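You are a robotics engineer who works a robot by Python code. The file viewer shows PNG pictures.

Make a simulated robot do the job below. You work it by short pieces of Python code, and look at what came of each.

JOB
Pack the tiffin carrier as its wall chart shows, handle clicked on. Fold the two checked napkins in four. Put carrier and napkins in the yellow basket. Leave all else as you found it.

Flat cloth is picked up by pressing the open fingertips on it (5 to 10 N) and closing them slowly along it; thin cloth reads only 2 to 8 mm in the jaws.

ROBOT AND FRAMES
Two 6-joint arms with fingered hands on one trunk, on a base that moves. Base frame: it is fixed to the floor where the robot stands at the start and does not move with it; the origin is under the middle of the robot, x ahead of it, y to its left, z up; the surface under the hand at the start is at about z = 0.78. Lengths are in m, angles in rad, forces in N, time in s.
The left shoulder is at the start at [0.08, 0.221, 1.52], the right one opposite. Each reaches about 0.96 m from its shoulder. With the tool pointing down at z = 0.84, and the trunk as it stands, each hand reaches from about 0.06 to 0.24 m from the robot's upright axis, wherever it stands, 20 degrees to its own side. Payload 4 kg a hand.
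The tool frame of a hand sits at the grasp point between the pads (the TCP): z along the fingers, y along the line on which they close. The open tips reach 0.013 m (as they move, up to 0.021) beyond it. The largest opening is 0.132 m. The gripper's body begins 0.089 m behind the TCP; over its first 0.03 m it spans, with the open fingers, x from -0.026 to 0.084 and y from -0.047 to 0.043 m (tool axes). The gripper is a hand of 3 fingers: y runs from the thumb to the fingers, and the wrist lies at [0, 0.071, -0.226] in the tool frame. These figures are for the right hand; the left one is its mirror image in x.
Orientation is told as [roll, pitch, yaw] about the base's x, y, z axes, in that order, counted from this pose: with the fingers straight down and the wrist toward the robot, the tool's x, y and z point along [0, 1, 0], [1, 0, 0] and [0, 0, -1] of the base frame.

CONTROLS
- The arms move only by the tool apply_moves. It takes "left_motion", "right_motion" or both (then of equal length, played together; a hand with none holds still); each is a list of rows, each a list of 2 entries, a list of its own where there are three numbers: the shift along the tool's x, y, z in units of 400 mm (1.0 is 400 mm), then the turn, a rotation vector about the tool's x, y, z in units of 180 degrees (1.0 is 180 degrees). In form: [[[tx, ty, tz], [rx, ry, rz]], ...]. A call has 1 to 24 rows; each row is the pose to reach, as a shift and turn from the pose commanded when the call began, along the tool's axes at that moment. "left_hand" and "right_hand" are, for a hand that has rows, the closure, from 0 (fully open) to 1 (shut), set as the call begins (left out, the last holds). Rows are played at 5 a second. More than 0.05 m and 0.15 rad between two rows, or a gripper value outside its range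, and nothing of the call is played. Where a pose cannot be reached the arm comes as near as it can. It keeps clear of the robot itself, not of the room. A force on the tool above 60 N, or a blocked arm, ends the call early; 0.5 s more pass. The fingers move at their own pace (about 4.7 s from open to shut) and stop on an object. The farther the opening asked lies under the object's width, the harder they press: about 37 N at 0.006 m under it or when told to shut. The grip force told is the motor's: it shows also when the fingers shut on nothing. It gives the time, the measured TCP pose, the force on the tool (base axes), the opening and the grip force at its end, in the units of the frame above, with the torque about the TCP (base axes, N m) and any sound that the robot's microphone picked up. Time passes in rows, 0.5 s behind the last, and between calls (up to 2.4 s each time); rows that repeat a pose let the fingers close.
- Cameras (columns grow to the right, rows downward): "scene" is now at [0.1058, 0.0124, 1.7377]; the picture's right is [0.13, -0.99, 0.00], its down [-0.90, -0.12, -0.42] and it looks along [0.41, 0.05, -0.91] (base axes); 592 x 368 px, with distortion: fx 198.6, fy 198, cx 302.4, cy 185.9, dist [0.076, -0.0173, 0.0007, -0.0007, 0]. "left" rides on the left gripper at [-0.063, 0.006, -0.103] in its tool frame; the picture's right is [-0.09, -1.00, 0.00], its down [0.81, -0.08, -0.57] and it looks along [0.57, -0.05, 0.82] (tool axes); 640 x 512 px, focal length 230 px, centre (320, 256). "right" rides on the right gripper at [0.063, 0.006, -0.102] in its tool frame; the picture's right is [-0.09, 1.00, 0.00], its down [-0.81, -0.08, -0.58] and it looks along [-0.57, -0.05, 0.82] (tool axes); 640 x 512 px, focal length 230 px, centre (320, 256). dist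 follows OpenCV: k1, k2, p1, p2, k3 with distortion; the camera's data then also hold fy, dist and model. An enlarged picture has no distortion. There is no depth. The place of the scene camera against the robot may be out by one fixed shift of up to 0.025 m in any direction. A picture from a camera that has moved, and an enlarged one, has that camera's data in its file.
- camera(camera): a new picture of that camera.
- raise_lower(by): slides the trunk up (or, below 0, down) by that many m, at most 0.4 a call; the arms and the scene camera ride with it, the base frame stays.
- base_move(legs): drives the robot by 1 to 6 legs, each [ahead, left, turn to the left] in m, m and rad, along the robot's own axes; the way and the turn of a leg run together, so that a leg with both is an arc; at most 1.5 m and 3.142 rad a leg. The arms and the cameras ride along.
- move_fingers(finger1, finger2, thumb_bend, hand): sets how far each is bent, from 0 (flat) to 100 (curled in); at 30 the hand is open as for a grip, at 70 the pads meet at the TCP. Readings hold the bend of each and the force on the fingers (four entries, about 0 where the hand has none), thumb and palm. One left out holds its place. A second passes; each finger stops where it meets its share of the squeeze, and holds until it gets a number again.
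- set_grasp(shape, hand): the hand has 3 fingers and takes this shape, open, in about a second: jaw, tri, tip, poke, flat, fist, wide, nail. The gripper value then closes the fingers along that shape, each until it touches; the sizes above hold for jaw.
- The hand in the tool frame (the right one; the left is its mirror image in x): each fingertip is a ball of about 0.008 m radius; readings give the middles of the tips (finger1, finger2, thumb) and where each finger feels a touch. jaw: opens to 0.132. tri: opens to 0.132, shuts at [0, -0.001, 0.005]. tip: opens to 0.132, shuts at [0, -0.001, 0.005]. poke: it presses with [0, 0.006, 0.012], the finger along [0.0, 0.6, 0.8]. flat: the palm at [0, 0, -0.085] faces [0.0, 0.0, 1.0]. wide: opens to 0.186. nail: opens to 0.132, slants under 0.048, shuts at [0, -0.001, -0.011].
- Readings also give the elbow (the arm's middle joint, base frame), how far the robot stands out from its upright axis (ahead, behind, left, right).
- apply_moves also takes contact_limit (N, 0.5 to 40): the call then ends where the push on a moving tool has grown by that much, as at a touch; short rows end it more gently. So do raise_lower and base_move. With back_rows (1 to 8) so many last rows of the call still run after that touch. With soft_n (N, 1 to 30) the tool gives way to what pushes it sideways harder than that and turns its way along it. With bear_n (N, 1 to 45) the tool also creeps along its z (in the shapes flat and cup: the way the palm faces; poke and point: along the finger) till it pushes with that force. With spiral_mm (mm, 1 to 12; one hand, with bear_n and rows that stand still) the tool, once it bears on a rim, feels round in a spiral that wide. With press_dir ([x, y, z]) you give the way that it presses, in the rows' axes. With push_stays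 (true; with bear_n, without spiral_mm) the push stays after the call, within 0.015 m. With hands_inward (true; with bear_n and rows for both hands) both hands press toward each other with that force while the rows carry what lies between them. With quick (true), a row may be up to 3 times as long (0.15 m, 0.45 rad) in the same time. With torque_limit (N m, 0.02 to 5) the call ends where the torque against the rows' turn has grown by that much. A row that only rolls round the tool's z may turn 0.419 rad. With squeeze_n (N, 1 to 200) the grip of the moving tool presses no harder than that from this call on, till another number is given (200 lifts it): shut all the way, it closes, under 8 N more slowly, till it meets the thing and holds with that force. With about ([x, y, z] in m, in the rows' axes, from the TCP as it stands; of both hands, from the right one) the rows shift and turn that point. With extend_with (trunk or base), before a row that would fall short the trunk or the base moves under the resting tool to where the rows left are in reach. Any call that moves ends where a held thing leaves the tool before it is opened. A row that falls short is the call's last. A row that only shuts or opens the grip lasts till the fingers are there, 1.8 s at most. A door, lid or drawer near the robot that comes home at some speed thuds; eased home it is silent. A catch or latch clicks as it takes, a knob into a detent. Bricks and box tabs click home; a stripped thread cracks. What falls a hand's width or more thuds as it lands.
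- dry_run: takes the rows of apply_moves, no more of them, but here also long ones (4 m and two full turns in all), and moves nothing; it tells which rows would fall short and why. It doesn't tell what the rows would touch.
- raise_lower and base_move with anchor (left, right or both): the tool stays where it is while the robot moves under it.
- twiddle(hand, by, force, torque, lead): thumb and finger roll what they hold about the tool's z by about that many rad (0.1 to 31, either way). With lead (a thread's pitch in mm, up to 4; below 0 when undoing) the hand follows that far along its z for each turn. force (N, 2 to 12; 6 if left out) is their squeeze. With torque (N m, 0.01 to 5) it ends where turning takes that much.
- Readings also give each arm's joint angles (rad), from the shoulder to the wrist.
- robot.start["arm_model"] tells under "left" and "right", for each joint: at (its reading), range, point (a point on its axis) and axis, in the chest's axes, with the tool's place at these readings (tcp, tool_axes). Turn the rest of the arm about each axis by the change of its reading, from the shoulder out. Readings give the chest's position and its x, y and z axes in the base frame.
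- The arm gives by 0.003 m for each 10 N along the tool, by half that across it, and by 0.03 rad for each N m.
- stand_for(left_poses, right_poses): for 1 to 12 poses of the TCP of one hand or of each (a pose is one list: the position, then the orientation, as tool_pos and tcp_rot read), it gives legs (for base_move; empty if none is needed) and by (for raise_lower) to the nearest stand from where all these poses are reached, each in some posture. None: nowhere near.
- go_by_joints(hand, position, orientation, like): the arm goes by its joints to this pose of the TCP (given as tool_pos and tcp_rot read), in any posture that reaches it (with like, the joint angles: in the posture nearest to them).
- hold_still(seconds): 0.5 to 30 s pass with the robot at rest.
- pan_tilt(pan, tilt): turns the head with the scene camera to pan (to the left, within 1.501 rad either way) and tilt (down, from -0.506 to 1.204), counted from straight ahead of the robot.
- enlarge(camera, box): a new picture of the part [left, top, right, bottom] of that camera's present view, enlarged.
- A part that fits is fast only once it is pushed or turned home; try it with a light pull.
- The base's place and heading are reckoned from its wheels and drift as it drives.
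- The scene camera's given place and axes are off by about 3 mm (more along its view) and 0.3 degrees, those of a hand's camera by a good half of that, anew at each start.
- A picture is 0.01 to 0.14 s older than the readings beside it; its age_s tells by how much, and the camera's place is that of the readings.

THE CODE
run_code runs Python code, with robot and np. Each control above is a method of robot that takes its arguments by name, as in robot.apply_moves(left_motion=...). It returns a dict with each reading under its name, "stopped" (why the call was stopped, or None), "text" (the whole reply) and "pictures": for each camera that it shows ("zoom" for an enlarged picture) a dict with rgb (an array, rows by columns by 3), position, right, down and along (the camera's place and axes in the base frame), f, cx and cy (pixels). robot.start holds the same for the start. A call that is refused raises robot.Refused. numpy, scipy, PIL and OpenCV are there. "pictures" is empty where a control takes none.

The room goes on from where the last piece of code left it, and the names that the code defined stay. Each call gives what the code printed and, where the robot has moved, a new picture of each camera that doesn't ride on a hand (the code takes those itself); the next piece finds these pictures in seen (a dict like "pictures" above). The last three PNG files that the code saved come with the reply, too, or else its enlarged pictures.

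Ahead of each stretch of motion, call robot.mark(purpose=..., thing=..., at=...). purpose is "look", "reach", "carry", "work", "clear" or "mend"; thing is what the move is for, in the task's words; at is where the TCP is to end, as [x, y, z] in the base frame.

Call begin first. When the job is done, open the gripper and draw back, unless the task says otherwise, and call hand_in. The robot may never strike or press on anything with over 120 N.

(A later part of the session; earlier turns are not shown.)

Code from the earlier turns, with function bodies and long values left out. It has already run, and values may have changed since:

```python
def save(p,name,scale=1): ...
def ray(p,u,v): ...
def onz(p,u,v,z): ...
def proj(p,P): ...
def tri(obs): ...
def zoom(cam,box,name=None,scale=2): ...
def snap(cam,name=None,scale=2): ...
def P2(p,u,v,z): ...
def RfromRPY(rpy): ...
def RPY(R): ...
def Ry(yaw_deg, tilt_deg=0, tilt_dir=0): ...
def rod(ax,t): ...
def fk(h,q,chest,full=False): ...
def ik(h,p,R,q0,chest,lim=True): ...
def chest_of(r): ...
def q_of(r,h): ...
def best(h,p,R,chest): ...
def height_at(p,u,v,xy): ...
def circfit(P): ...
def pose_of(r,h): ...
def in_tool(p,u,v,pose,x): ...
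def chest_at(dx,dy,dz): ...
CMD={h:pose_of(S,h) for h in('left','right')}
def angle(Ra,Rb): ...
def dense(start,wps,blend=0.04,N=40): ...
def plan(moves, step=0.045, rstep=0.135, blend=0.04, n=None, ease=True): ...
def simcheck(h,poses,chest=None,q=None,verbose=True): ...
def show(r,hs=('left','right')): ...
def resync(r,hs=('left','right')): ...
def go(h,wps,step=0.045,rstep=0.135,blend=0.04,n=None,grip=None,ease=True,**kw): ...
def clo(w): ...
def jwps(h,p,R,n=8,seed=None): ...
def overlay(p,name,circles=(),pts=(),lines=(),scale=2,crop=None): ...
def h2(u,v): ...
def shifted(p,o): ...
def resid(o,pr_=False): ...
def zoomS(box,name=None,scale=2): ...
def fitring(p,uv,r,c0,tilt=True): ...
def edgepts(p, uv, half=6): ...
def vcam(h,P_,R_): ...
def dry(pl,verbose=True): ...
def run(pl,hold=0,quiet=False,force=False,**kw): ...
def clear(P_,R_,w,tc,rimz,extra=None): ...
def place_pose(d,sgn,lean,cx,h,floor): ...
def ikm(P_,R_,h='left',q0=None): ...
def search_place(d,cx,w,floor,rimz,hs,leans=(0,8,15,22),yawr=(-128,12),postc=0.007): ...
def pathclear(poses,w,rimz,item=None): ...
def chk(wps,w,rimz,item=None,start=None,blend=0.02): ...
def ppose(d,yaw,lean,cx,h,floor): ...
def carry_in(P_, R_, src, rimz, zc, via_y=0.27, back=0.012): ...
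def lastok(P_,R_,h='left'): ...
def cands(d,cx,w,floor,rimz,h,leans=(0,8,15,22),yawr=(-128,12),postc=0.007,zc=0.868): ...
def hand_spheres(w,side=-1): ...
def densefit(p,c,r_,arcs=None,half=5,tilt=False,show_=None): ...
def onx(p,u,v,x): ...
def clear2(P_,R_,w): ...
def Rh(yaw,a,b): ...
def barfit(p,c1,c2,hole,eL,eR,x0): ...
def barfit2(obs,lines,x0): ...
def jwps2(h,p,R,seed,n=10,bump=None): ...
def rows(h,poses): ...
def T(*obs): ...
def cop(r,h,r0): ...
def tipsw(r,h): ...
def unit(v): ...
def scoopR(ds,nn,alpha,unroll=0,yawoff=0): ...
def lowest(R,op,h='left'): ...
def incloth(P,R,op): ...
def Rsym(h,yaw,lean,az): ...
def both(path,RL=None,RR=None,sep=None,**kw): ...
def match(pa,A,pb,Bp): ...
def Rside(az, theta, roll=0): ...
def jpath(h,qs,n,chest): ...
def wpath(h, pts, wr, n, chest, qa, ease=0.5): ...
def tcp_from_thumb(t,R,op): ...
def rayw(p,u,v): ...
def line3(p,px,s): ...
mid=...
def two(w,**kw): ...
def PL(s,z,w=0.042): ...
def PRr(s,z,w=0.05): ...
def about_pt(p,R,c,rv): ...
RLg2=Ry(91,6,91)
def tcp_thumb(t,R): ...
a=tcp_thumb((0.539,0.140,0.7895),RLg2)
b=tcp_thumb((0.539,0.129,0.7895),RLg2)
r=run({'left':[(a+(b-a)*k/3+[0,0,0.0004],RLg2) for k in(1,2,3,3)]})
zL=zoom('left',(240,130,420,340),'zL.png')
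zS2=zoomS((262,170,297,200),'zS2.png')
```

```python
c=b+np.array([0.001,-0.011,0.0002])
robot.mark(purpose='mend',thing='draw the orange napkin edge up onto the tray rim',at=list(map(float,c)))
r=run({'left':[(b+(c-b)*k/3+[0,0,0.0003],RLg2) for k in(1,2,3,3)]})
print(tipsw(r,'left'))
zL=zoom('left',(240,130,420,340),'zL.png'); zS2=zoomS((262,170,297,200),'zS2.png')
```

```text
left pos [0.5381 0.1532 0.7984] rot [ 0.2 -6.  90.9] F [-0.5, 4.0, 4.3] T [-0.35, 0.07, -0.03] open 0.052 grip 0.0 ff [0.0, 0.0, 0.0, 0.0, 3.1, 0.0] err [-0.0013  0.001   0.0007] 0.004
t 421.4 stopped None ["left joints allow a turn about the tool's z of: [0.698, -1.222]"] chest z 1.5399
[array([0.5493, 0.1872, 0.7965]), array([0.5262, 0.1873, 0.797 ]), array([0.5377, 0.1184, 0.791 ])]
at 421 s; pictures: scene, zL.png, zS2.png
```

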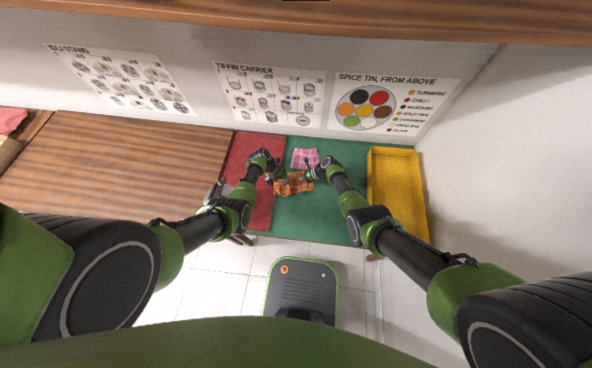

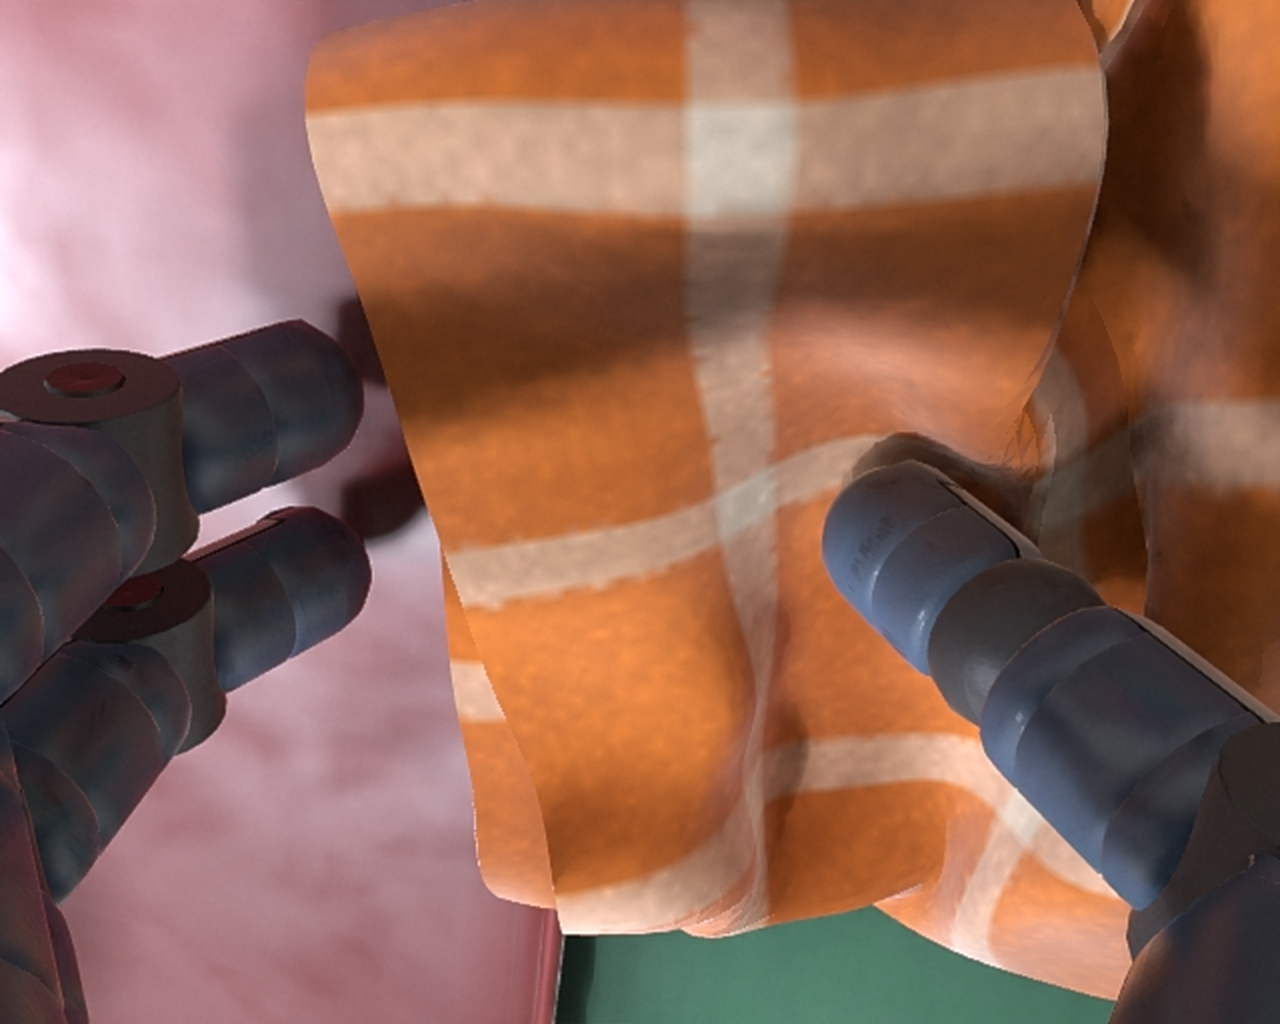

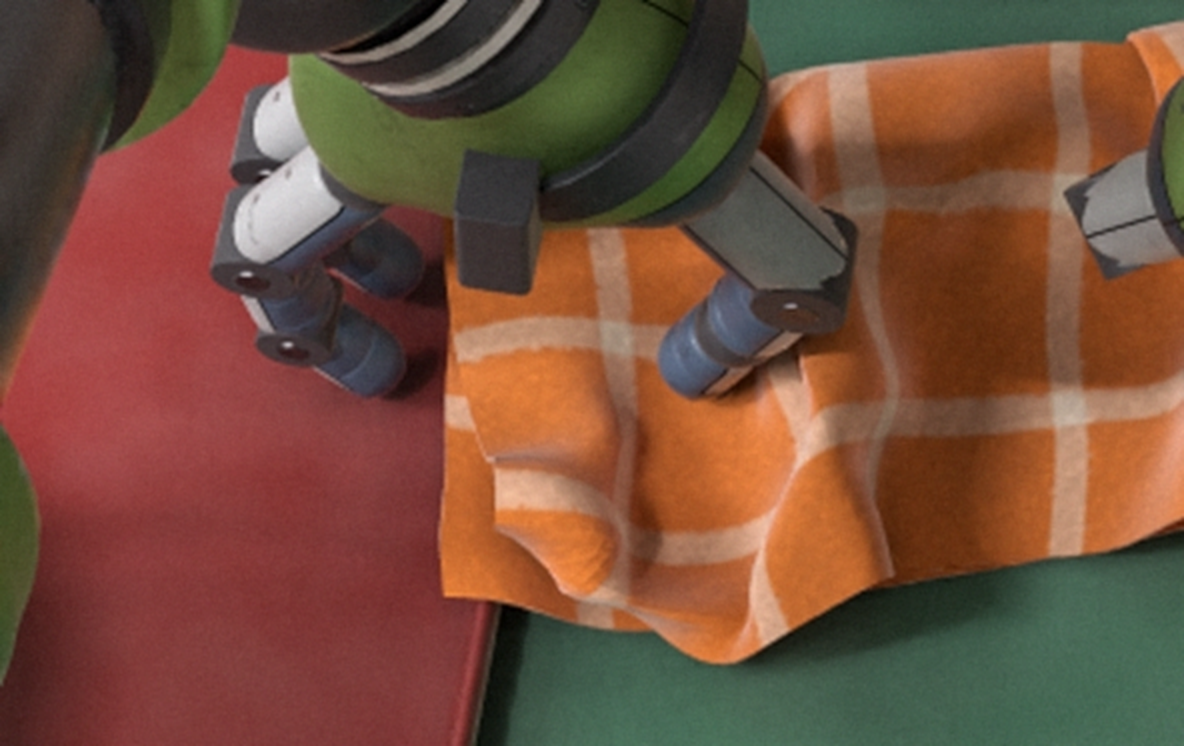

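```python
print('top r4',T((zL,453,580),(zS2,457,347)))
print('bot s',T((zL,455,690),(zS2,446,411)))
print('bot corner',T((zL,490,893),(zS2,443,595)))
print('s5 r4',T((zL,748,500),(zS2,617,335)))
pR=snap('right','pR.png')
```

```text
top r4 (array([0.5304, 0.168 , 0.7984]), [0.0003, 0.0003])
bot s (array([0.5151, 0.1672, 0.799 ]), [0.0004, 0.0004])
bot corner (array([0.4754, 0.1611, 0.7947]), [0.0, 0.0])
s5 r4 (array([0.5414, 0.1366, 0.7903]), [0.0, 0.0])
at 421 s; pictures: pR.png
```

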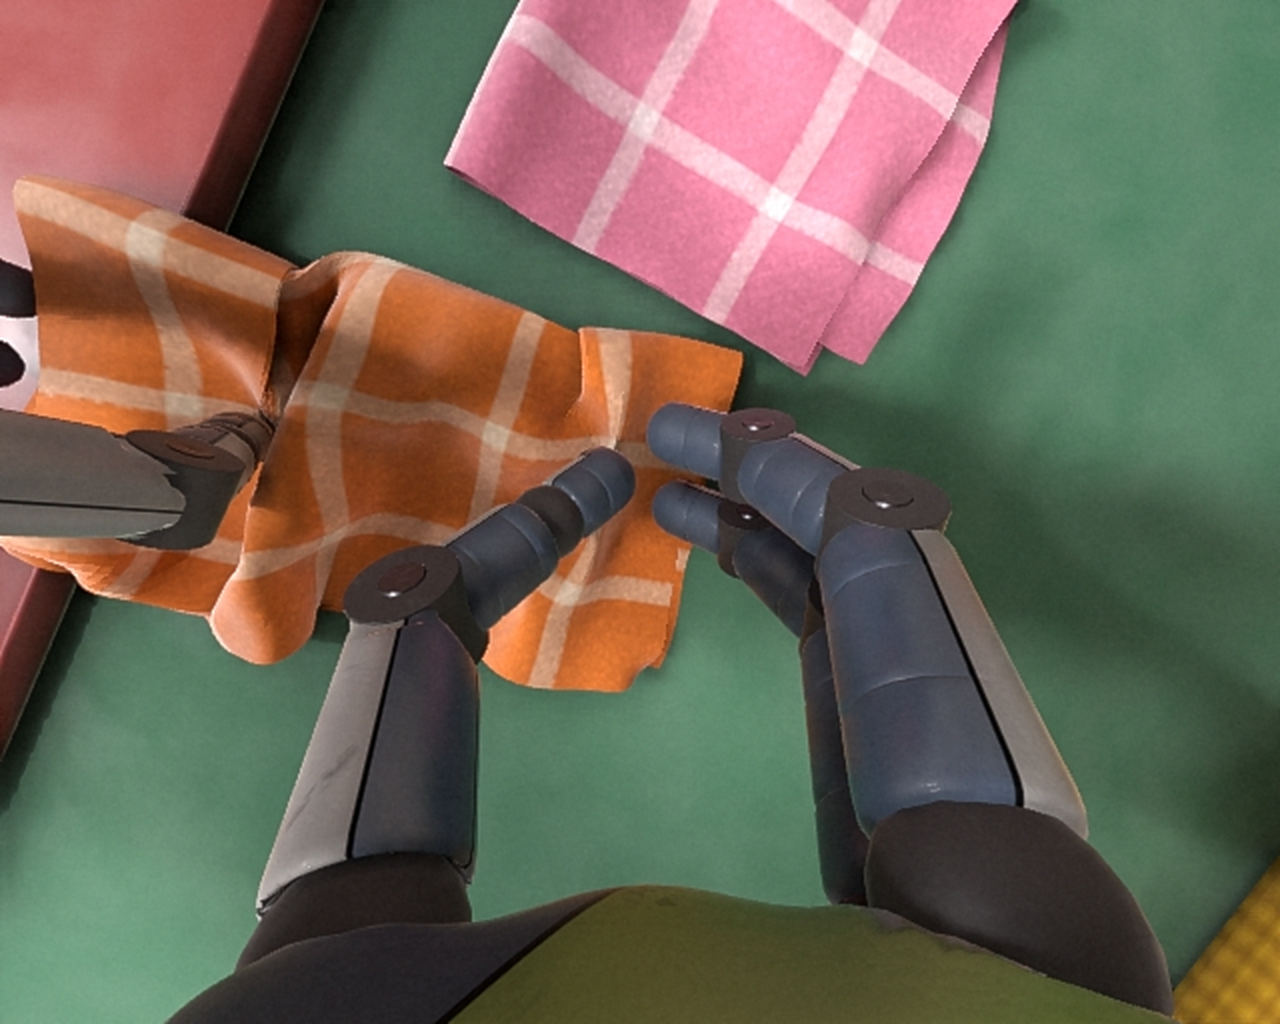

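```python
RLg3=Ry(94,5,94);op=0.033
def tcp_thumb(t,R,op): return np.array(t)-R@[0,-(op/2+0.0085),0.0041]
d=tcp_thumb((0.533,0.138,0.7908),RLg3,op);print(d,d+RLg3@[0.012,0.025,0.005],d+RLg3@[-0.012,0.025,0.005])
p0=CMD['left'][0]
robot.mark(purpose='reach',thing='tip up the short edge of the orange napkin',at=list(map(float,d)))
rw=[(p0+[0,0.001,0.008],RLg2),(p0+[-0.002,0.004,0.014],RLg2),(d+[0.002,-0.002,0.015],RLg3),(d+[0,0,0.014],RLg3),(d+[0,0,0.008],RLg3),(d+[0,0,0.003],RLg3),(d,RLg3),(d,RLg3)]
r=run({'left':rw[:1]},quiet=True)
r=run({'left':rw[1:]},left_hand=float(clo(op)))
print(tipsw(r,'left'))
zL=zoom('left',(240,130,420,340),'zL.png'); zS2=zoomS((262,170,297,200),'zS2.png')
```

```text
[0.5313 0.1625 0.7971] [0.5175 0.1869 0.7943] [0.5415 0.1886 0.7943]
left pos [0.531  0.1621 0.7976] rot [ 0.1 -5.  93.7] F [-0.9, 1.7, 2.0] T [-0.23, -0.08, 0.0] open 0.032 grip 0.1 ff [0.0, 0.0, 0.0, 0.1, 0.0, 0.0] err [-0.0003 -0.0004  0.0005] 0.006
t 424.5 stopped None ["left joints allow a turn about the tool's z of: [0.698, -1.222]"] chest z 1.5399
[array([0.5423, 0.1877, 0.7936]), array([0.5177, 0.1861, 0.7944]), array([0.5325, 0.1372, 0.7912])]
at 425 s; pictures: scene, zL.png, zS2.png
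```

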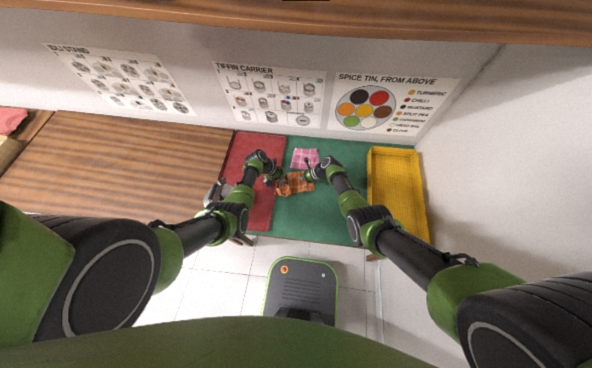

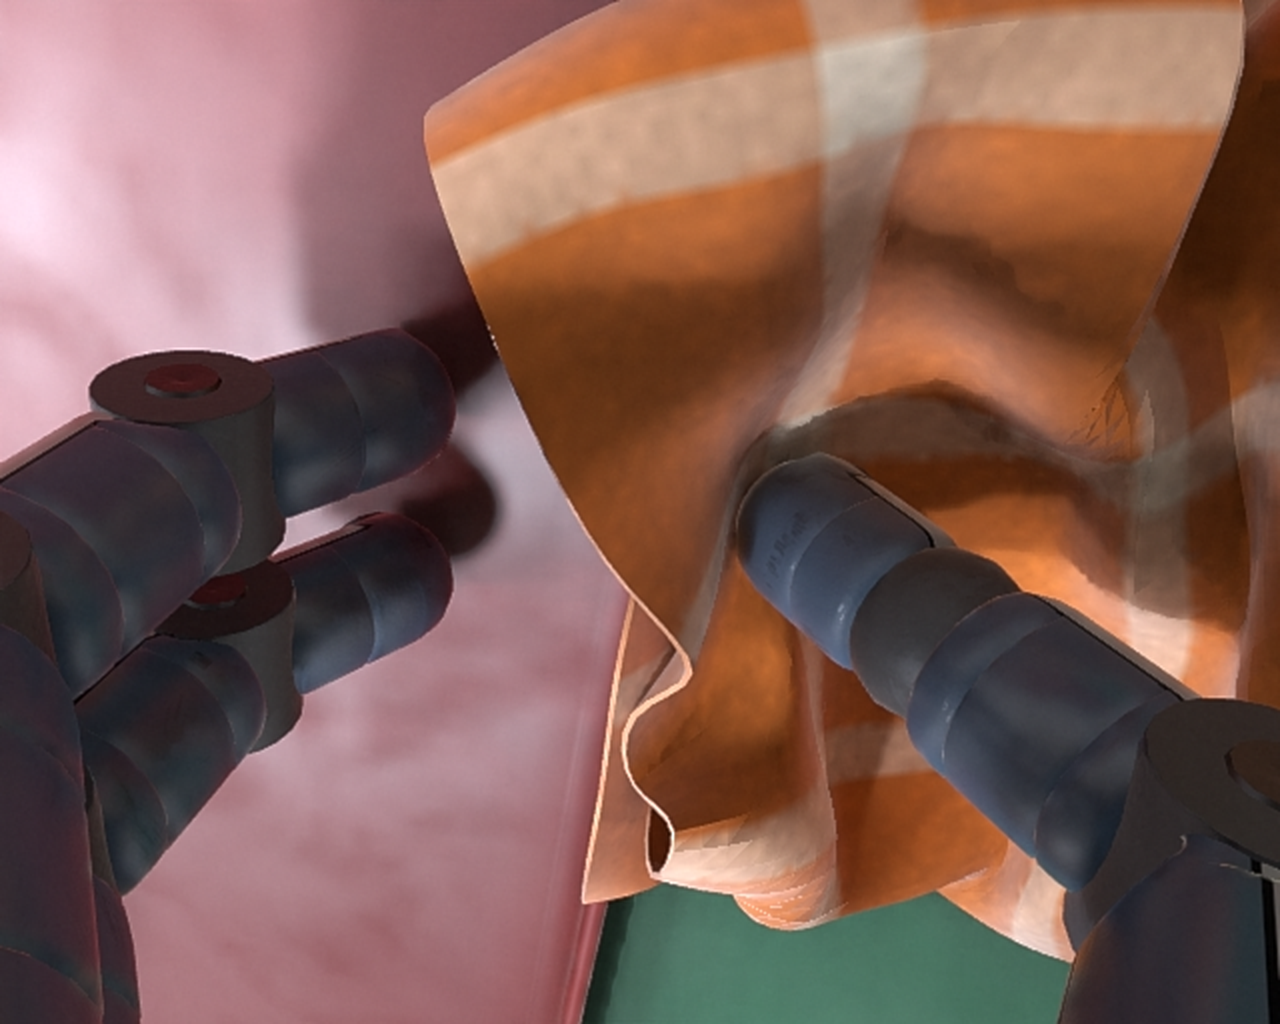

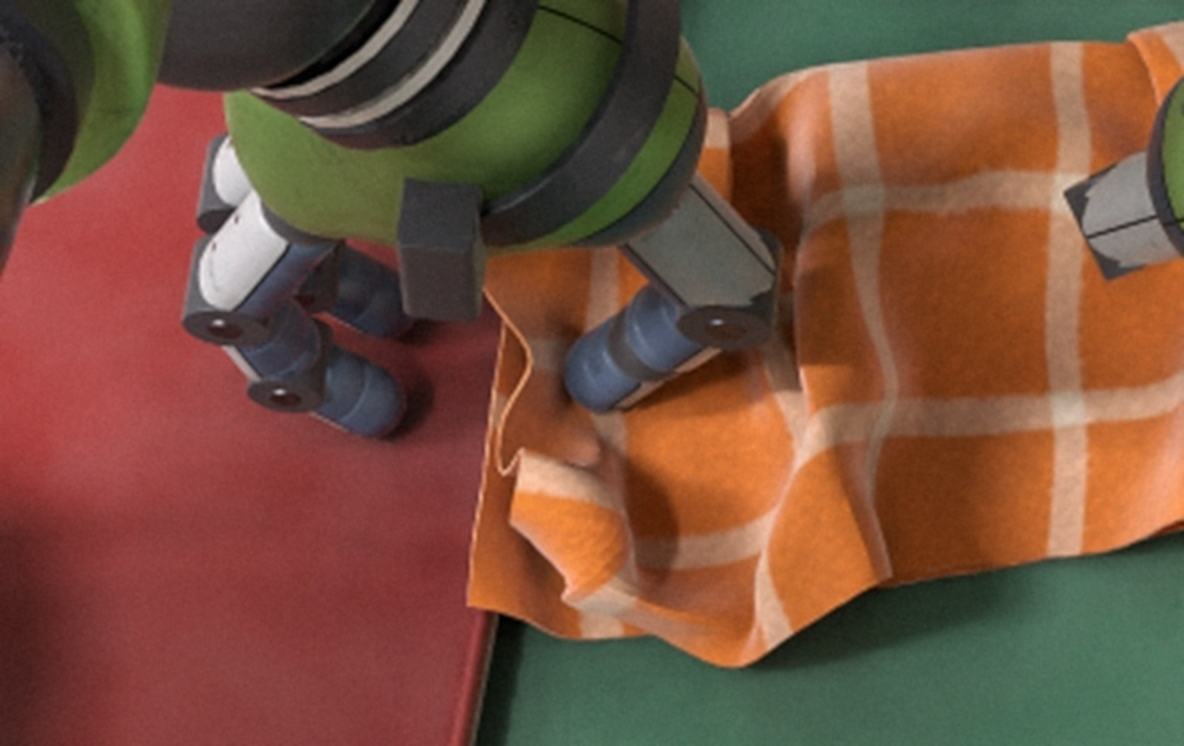

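```python
print('bot',T((zL,615,700),(zS2,493,405)),'top',T((zL,688,668),(zS2,528,360)))
RB=Ry(94,14,94);RC=Ry(94,20,94)
pB=tcp_thumb((0.533,0.140,0.7925),RB,0.013);print(pB+RB@[0.012,0.015,0.005],pB+RB@[-0.012,0.015,0.005])
robot.mark(purpose='reach',thing='pinch the short edge of the orange napkin',at=list(map(float,pB)))
p0,R0_=CMD['left']
rw=[(p0+(pB-p0)*t+[0,0,0.0006],mid(R0_,RB,min(1,t*1.3))) for t in(0.25,0.5,0.75,1)]+[(pB,RB)]
r=run({'left':rw},left_hand=float(clo(0.013)))
print(tipsw(r,'left'))
zL=zoom('left',(240,130,420,340),'zL.png'); zS2=zoomS((262,170,297,200),'zS2.png')
```

```text
bot (array([0.5155, 0.1566, 0.8045]), [0.0003, 0.0003]) top (array([0.5248, 0.1503, 0.8088]), [0.0003, 0.0003])
[0.519  0.1684 0.7989] [0.5429 0.1701 0.7989]
left pos [0.5314 0.1535 0.8002] rot [  0.2 -14.3  93.7] F [0.2, 1.4, 0.8] T [-0.21, 0.05, 0.02] open 0.0125 grip 0.2 ff [0.0, 0.0, 0.1, 0.1, 0.0, 0.1] err [-0.0007 -0.      0.0001] 0.008
t 426.0 stopped None ["left joints allow a turn about the tool's z of: [0.698, -1.047]"] chest z 1.5398
[array([0.5423, 0.1691, 0.7984]), array([0.5182, 0.1678, 0.7985]), array([0.5324, 0.1386, 0.7912])]
at 426 s; pictures: scene, zL.png, zS2.png
```

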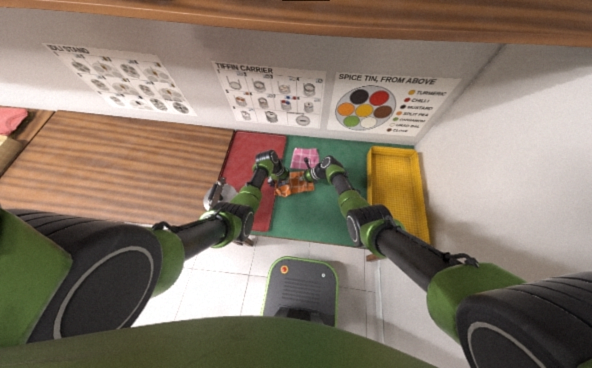

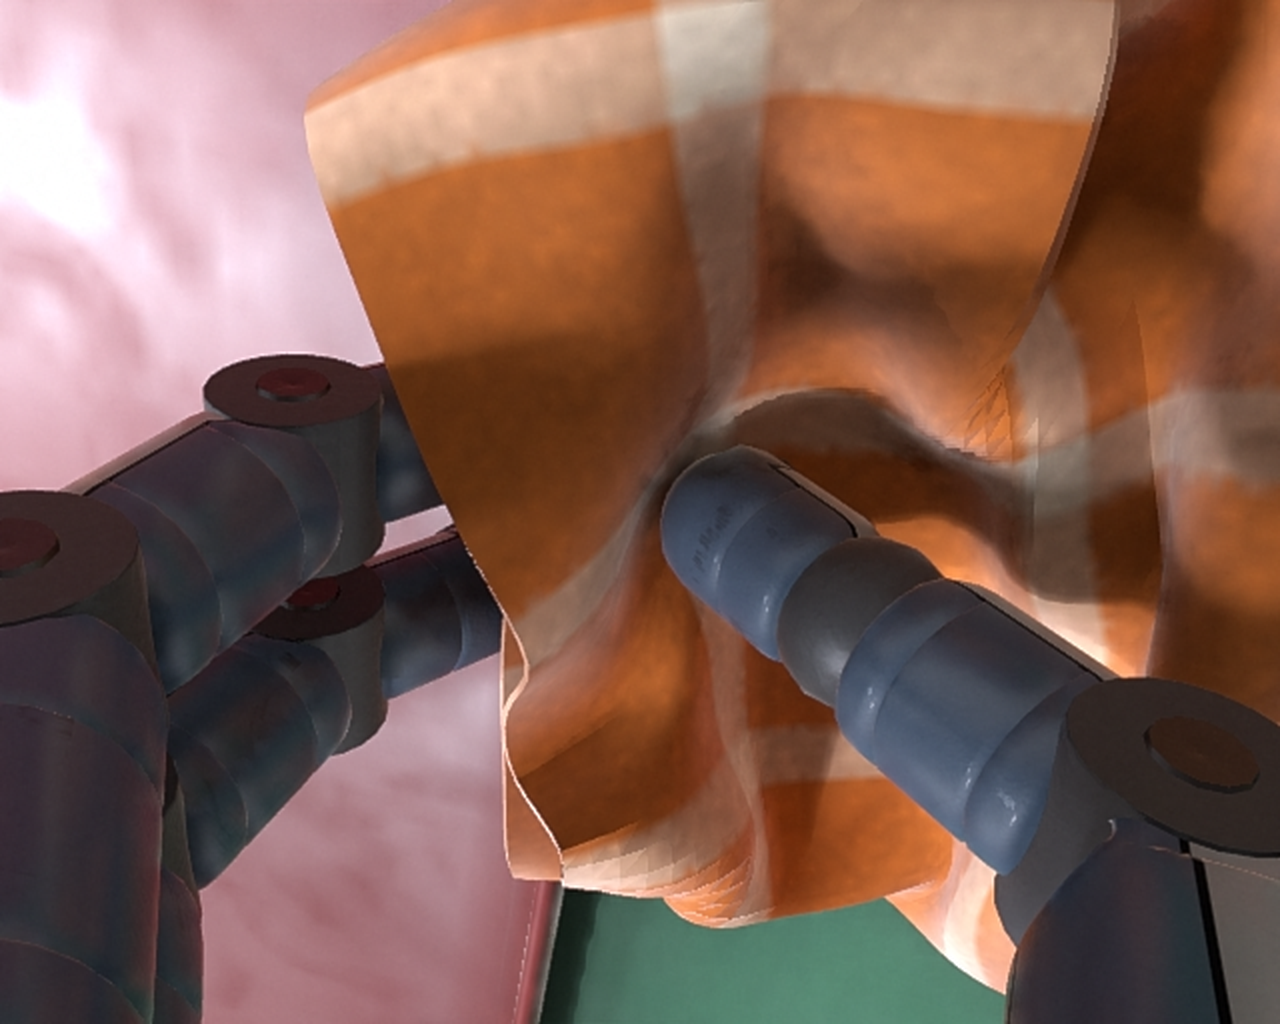

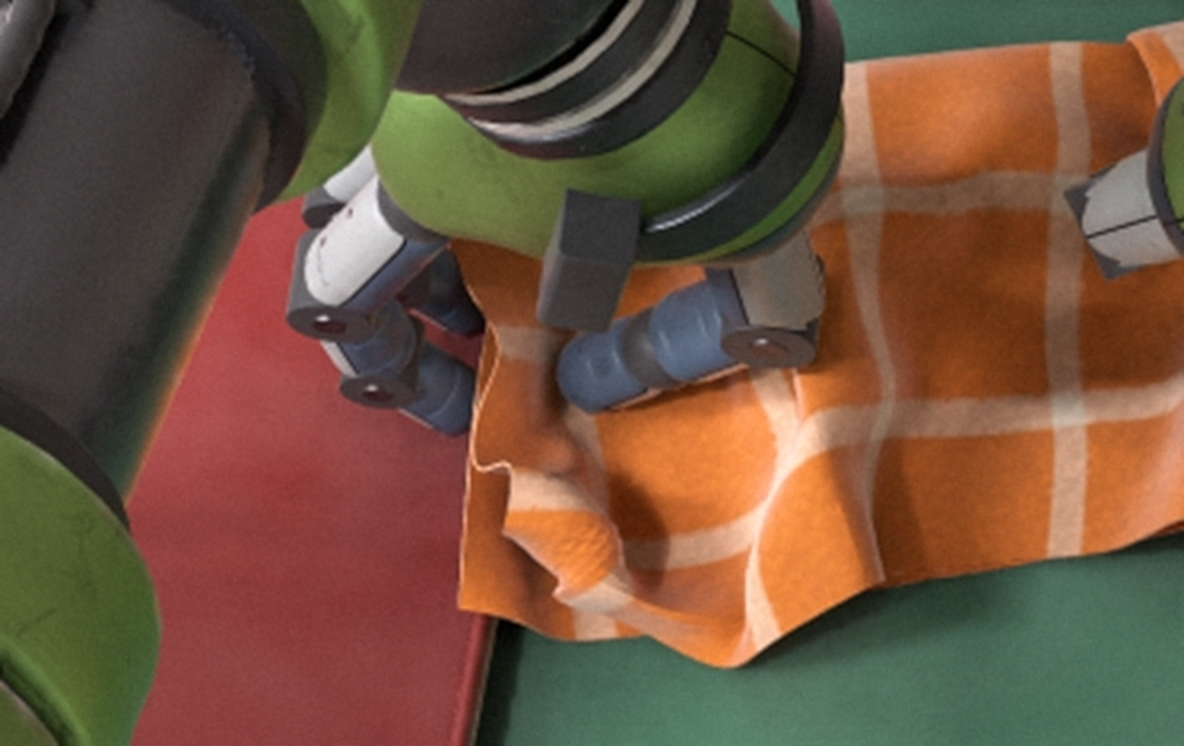

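```python
RB=Ry(95,15,95)
rw=[(np.array([0.5325,y,z]),RB) for y,z in[(0.1512,0.8025),(0.150,0.8068),(0.1495,0.8088),(0.1495,0.8095),(0.1495,0.8095),(0.1495,0.8095)]]
r=run({'left':rw},left_hand=1.0,squeeze_n=20)
print(tipsw(r,'left'))
zL=zoom('left',(240,130,420,340),'zL.png'); zS2=zoomS((262,170,297,200),'zS2.png')
```

```text
left pos [0.532  0.1478 0.8098] rot [  0.3 -15.2  94.7] F [-0.2, -1.4, -0.5] T [-0.29, -0.01, -0.02] open 0.0 grip 19.9 ff [0.1, 0.1, 0.0, 0.0, 0.1, 0.0] err [-0.0005 -0.0017  0.0003] 0.007
t 427.7 stopped None ["left joints allow a turn about the tool's z of: [0.873, -1.047]"] chest z 1.5398
[array([0.5436, 0.1545, 0.8058]), array([0.5196, 0.153 , 0.8052]), array([0.5325, 0.1412, 0.8033])]
at 428 s; pictures: scene, zL.png, zS2.png
```

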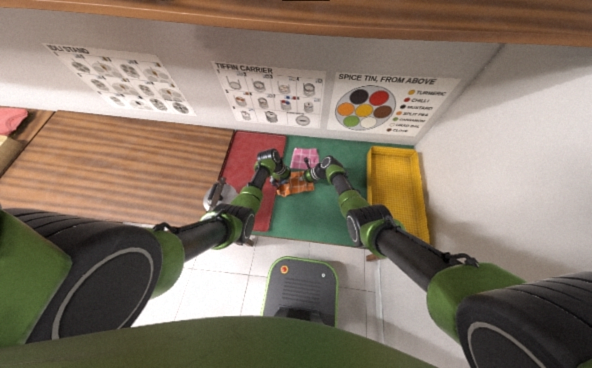

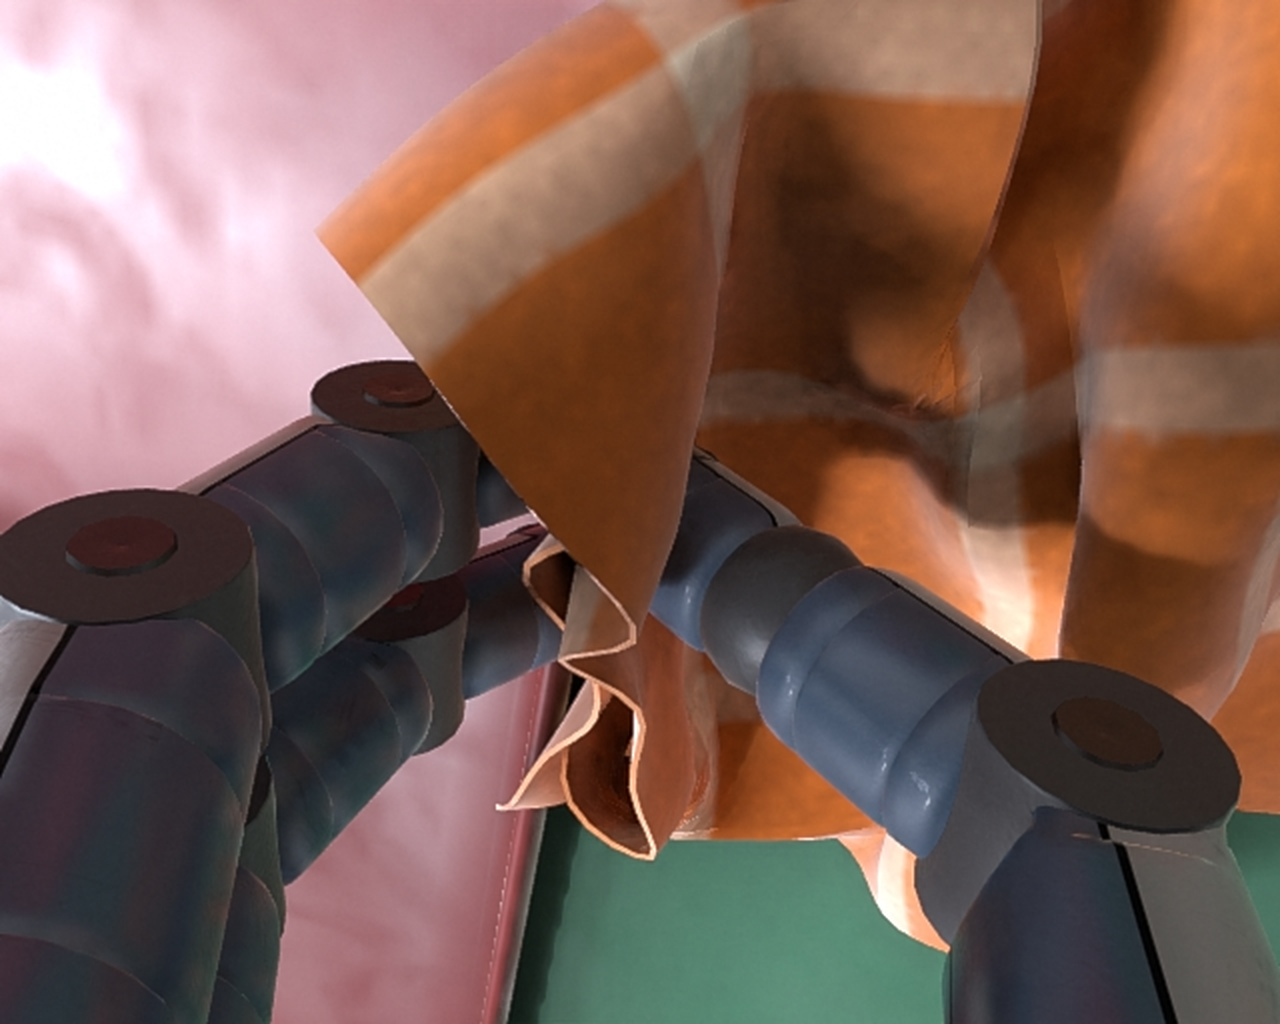

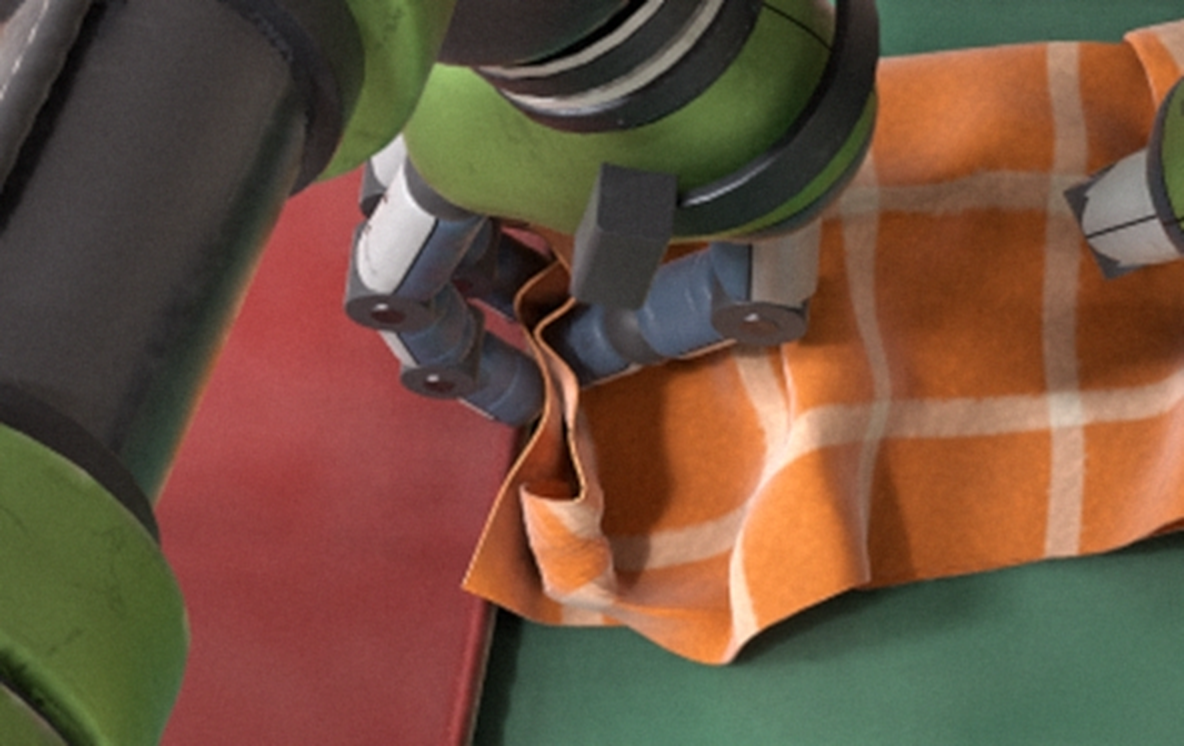

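```python
RRp=Ry(-57,33,30)
pin=np.array([0.586,-0.009,0.7895]);pRp=pin-RRp@np.array([-0.012,0.009,0.005])
robot.mark(purpose='work',thing='pin the right end of the orange napkin',at=list(map(float,pRp)))
r=go('right',[(pRp+[0,0,0.012],RRp),(pRp,RRp)],step=0.005,blend=0.002,ease=False,contact_limit=3.5)
print(tipsw(r,'right'))
```

```text
right pos [0.59   0.0017 0.8003] rot [ 33.2  -2.1 -57.2] F [1.1, -1.2, 0.5] T [0.1, 0.15, 0.16] open 0.0047 grip 0.0 ff [0.1, 0.3, 0.1, 0.0, 0.0, 0.0] err [ 0.0028 -0.0011  0.0003] 0.011
t 429.9 stopped stopped in row 6 (right hand): the force on the tool changed by as much as was asked; the commanded pose now lies on the row's line, as far along as the tool got ["right joints allow a turn about the tool's z of: [1.571, -0.349]", "stopped in row 6 (right hand): the force on the tool changed by as much as was asked; the commanded pose now lies on the row's line, as far along as the tool got"] chest z 1.5398
[array([ 0.6052, -0.0006,  0.8031]), array([ 0.5892, -0.0112,  0.7897]), array([0.5868, 0.0119, 0.7966])]
at 430 s; pictures: scene
```

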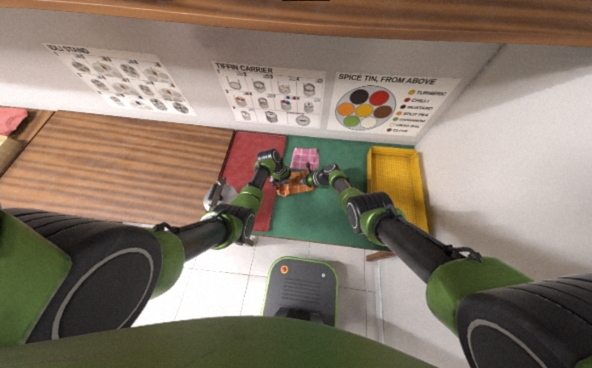

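```python
p0,R0_=CMD['right']
r=run({'right':[(p0+[0,0,-0.0018],R0_)]*2})
RLs=Ry(102,18,102)
robot.mark(purpose='work',thing='draw the orange napkin straight',at=[0.537,0.212,0.822])
r=go('left',[((0.533,0.165,0.822),Ry(97,16,97)),((0.537,0.212,0.822),RLs)],step=0.007,blend=0.008,contact_limit=3.0)
show(r,['right'])
pL=snap('left','pL.png'); pR=snap('right','pR.png'); zS=zoomS((255,145,335,205),'zS.png')
```

```text
right pos [0.5905 0.0013 0.8   ] rot [ 33.2  -2.3 -57.2] F [0.2, -3.2, 6.6] T [0.01, 0.21, 0.18] open 0.0044 grip 0.1 ff [0.0, 5.3, 0.0, 0.0, 0.1, 0.0] err [ 0.0005 -0.0004  0.0015] 0.003
t 430.7 stopped None ["right joints allow a turn about the tool's z of: [1.571, -0.175]"] chest z 1.5399
left pos [0.5362 0.2104 0.8232] rot [  0.5 -18.2 101.4] F [0.0, -1.0, 0.6] T [-0.06, -0.03, -0.03] open 0.0 grip 19.8 ff [0.0, 0.0, 0.1, 0.0, 0.1, 0.0] err [-0.0008 -0.0016  0.0012] 0.012
t 434.0 stopped None ["left joints allow a turn about the tool's z of: [0.873, -1.047]"] chest z 1.5399
right pos [0.5901 0.0016 0.8003] rot [ 33.1  -2.3 -57.2] F [-1.8, -3.3, 9.0] T [-0.02, 0.25, 0.16] open 0.0044 grip 0.1 ff [0.0, 7.4, 0.0, 0.1, 0.0, 0.1] err [ 0.0001 -0.0001  0.0018] 0.003
t 434.0 stopped None ["left joints allow a turn about the tool's z of: [0.873, -1.047]"] chest z 1.5399
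at 434 s; pictures: scene, pL.png, pR.png, zS.png
```

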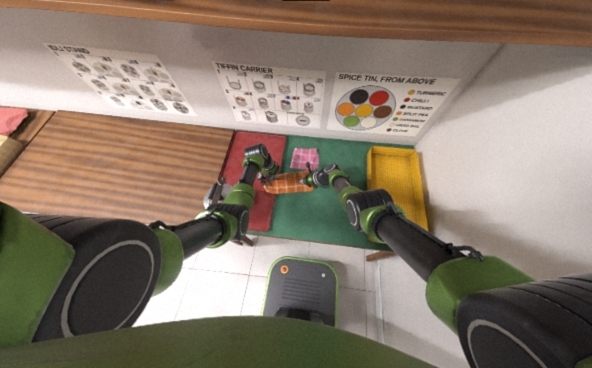

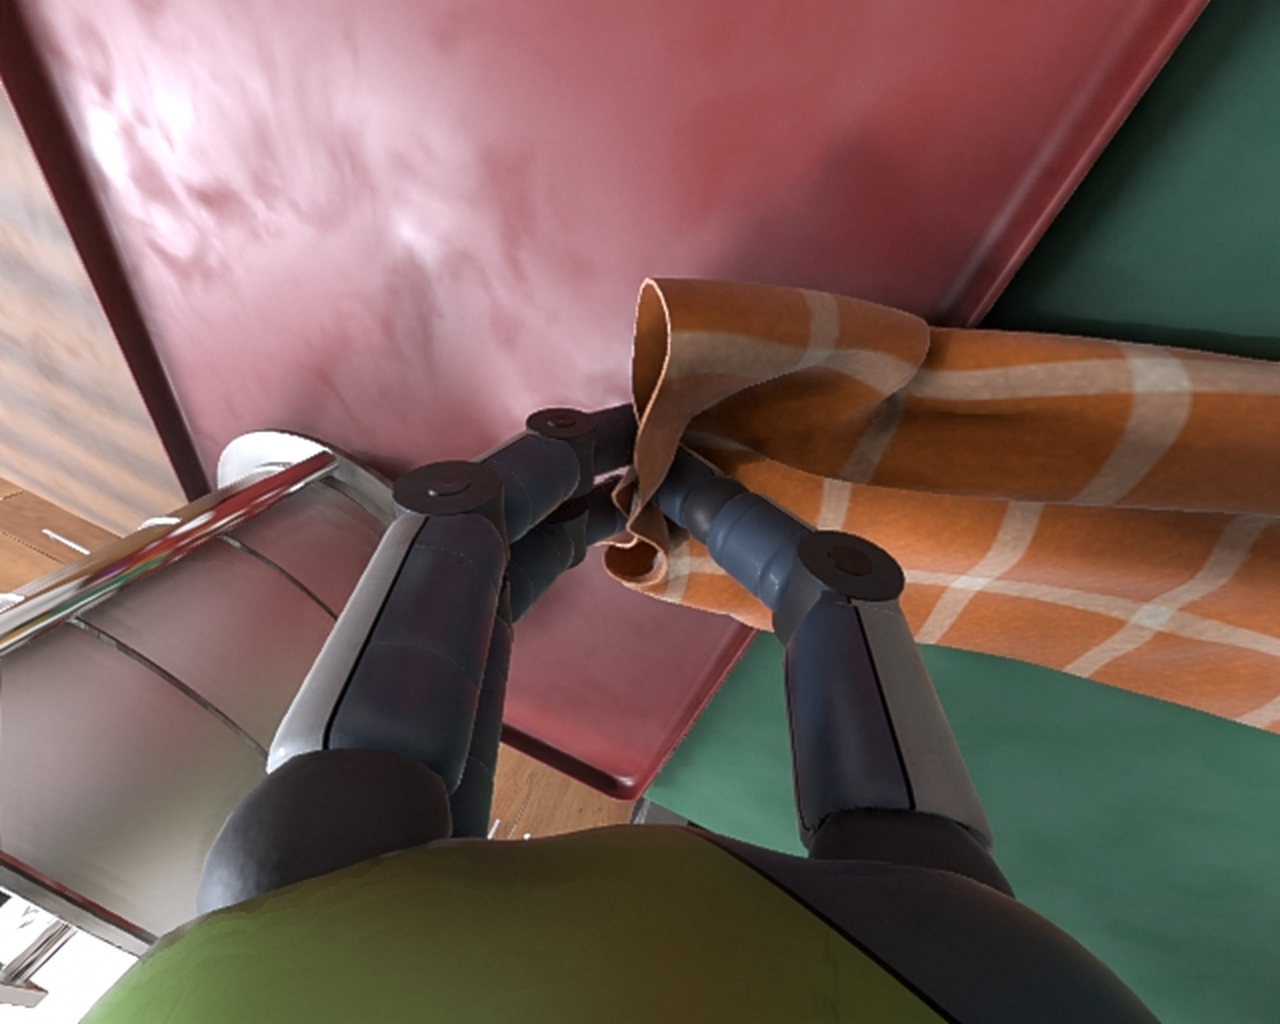

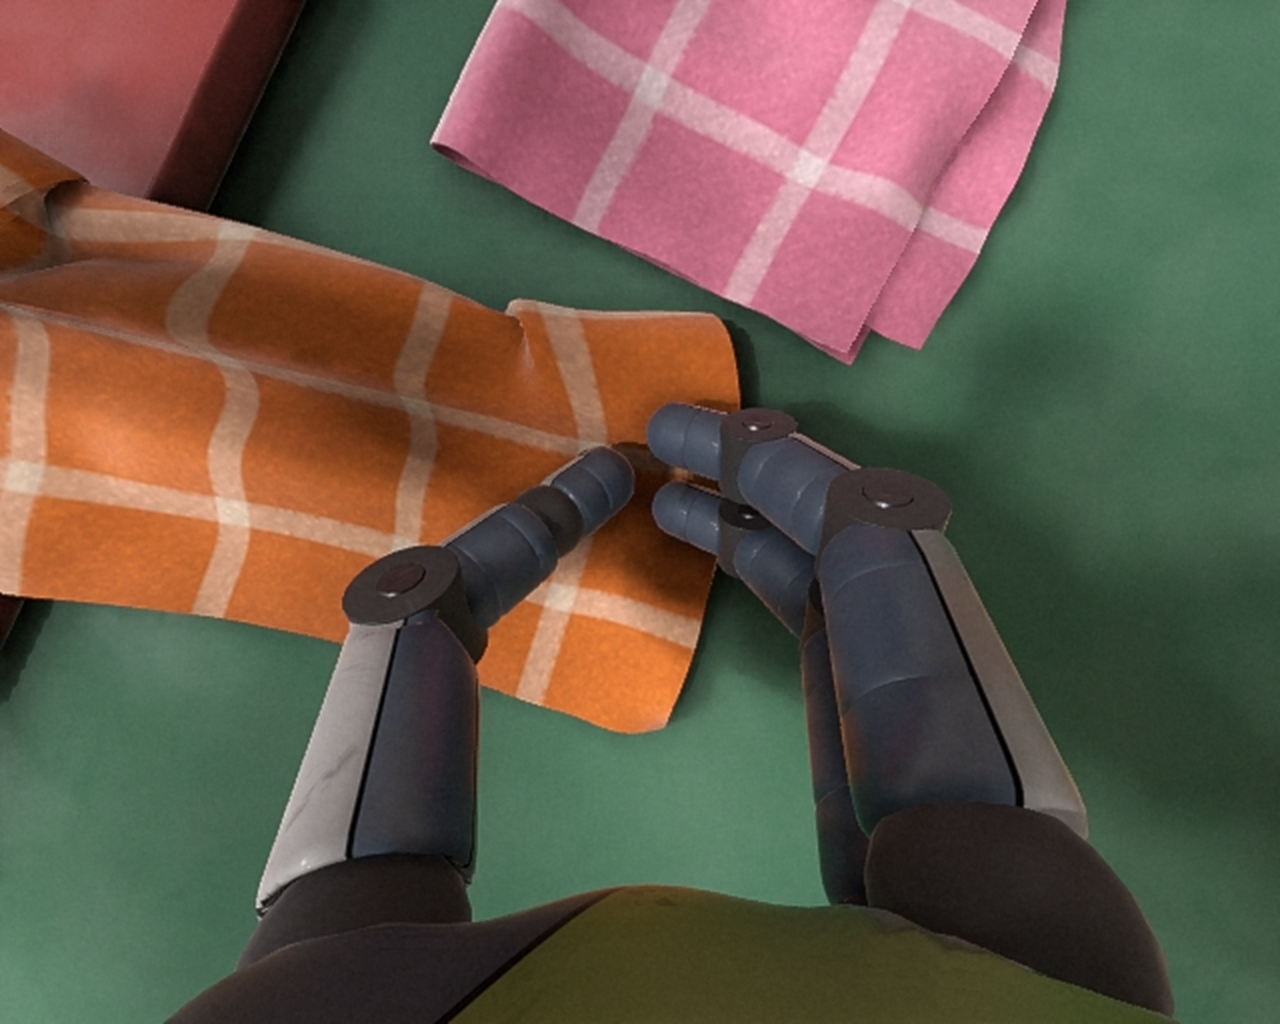

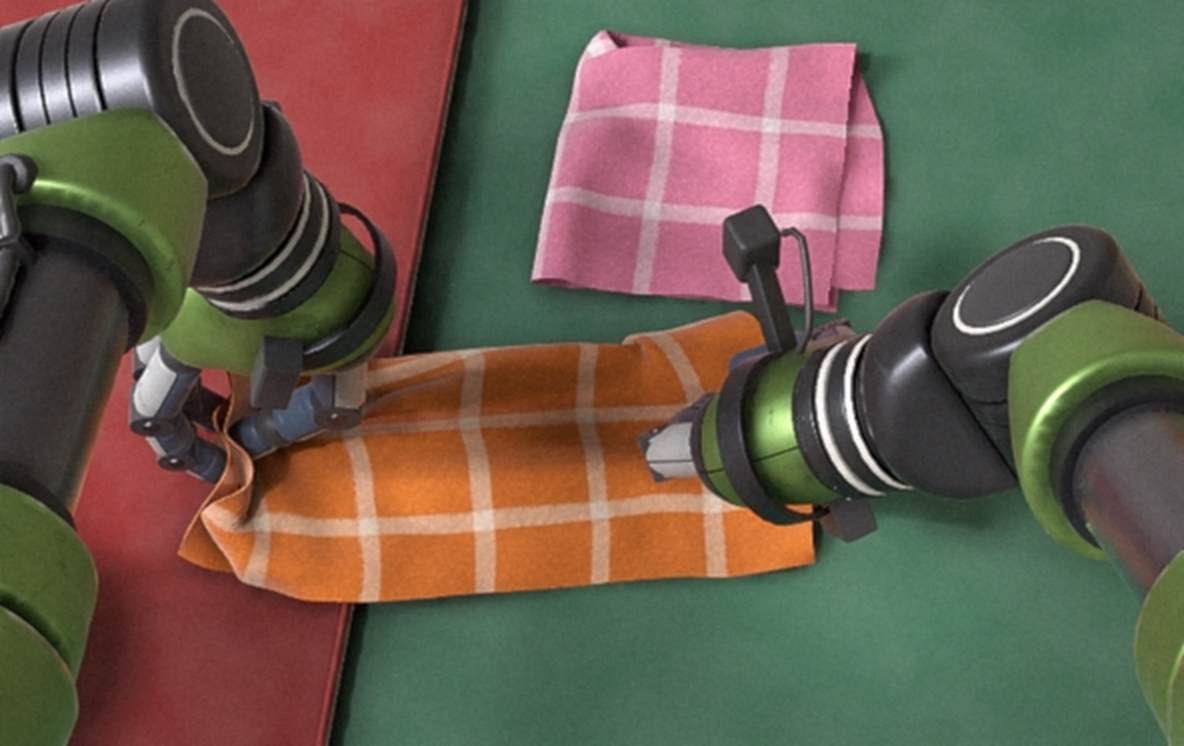

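```python
print('R r5',T((zS,808,497),(pR,697,633)),'BR',P2(zS,815,563,0.784).round(3),'crR',P2(pR,725,316,0.79).round(3),'s3',T((zS,480,425),(pR,225,370)),T((zS,484,520),(pR,232,510)),T((zS,486,593),(pR,208,615)))
Rm0=np.array([0.591,-0.028]);A=unit(np.array([-0.053,0.221,0]))[:2]
def PS(s,z):return np.r_[Rm0+s*A,z]
RLend=Ry(103,31,72)
wL=[(PS(0.222,0.862),Ry(103,15,95)),(PS(0.18,0.889),Ry(103,15,85)),(PS(0.125,0.897),Ry(103,20,78)),(PS(0.072,0.88),Ry(103,27,74)),(PS(0.04,0.85),RLend)]
pR0,RR0=CMD['right']
wR=[(pR0+[0,-0.002,0.012],RR0),(pR0+[-0.005,-0.035,0.05],RR0),(pR0+[-0.015,-0.10,0.08],Ry(-65,30,30)),(pR0+[-0.025,-0.145,0.09],Ry(-72,28,30)),(pR0+[-0.03,-0.16,0.09],Ry(-75,28,30))]
pl=plan({'left':wL,'right':wR},step=0.022,rstep=0.07,blend=0.015)
for h in pl: simcheck(h,pl[h])
simcheck('left',pl['left']+[(PS(0.015,0.812),RLend),(PS(-0.02,0.815),RLend)])
print(dry(pl),lowest(RLend,0),lowest(RLend,0.035))
```

```text
R r5 (array([ 0.5586, -0.034 ,  0.7822]), [0.0008, 0.0008]) BR [ 0.527 -0.04   0.784] crR [0.643 0.003 0.79 ] s3 (array([0.5647, 0.1098, 0.8021]), [0.0003, 0.0003]) (array([0.5268, 0.1028, 0.7882]), [0.0003, 0.0003]) (array([0.4943, 0.0967, 0.7862]), [0.0003, 0.0003])
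left rows 14 err 0.0002 margin 0.67 jump 0.13 q [-0.45  0.43  0.83  0.04 -0.92  2.13] worst [0.54 0.17 0.88] [-0.01  0.22  1.25  0.43 -1.33  1.71]
right rows 14 err 0.8480 margin 0.00 jump 3.16 q [-0.    0.91  0.27  1.04 -1.2  -3.  ] worst [ 0.59 -0.    0.81] [-0.31  0.71  0.03  1.22 -0.85  0.16]
left rows 16 err 0.0206 margin 0.24 jump 0.56 q [-0.53  0.62  0.43  0.01 -0.7   2.23] worst [ 0.59 -0.01  0.81] [-0.48  0.67  0.27  0.04 -0.59  2.15]
True {'tip': np.float64(-0.0132), 'dip': np.float64(0.0063), 'pip': np.float64(0.0324), 'thumb': np.float64(-0.0167), 'tdip': np.float64(-0.0109), 'tpip': np.float64(0.0), 'cam': np.float64(0.0897)} {'tip': np.float64(-0.0055), 'dip': np.float64(0.0141), 'pip': np.float64(0.0401), 'thumb': np.float64(-0.0244), 'tdip': np.float64(-0.0186), 'tpip': np.float64(-0.0077), 'cam': np.float64(0.0897)}
at 434 s; pictures: scene
```

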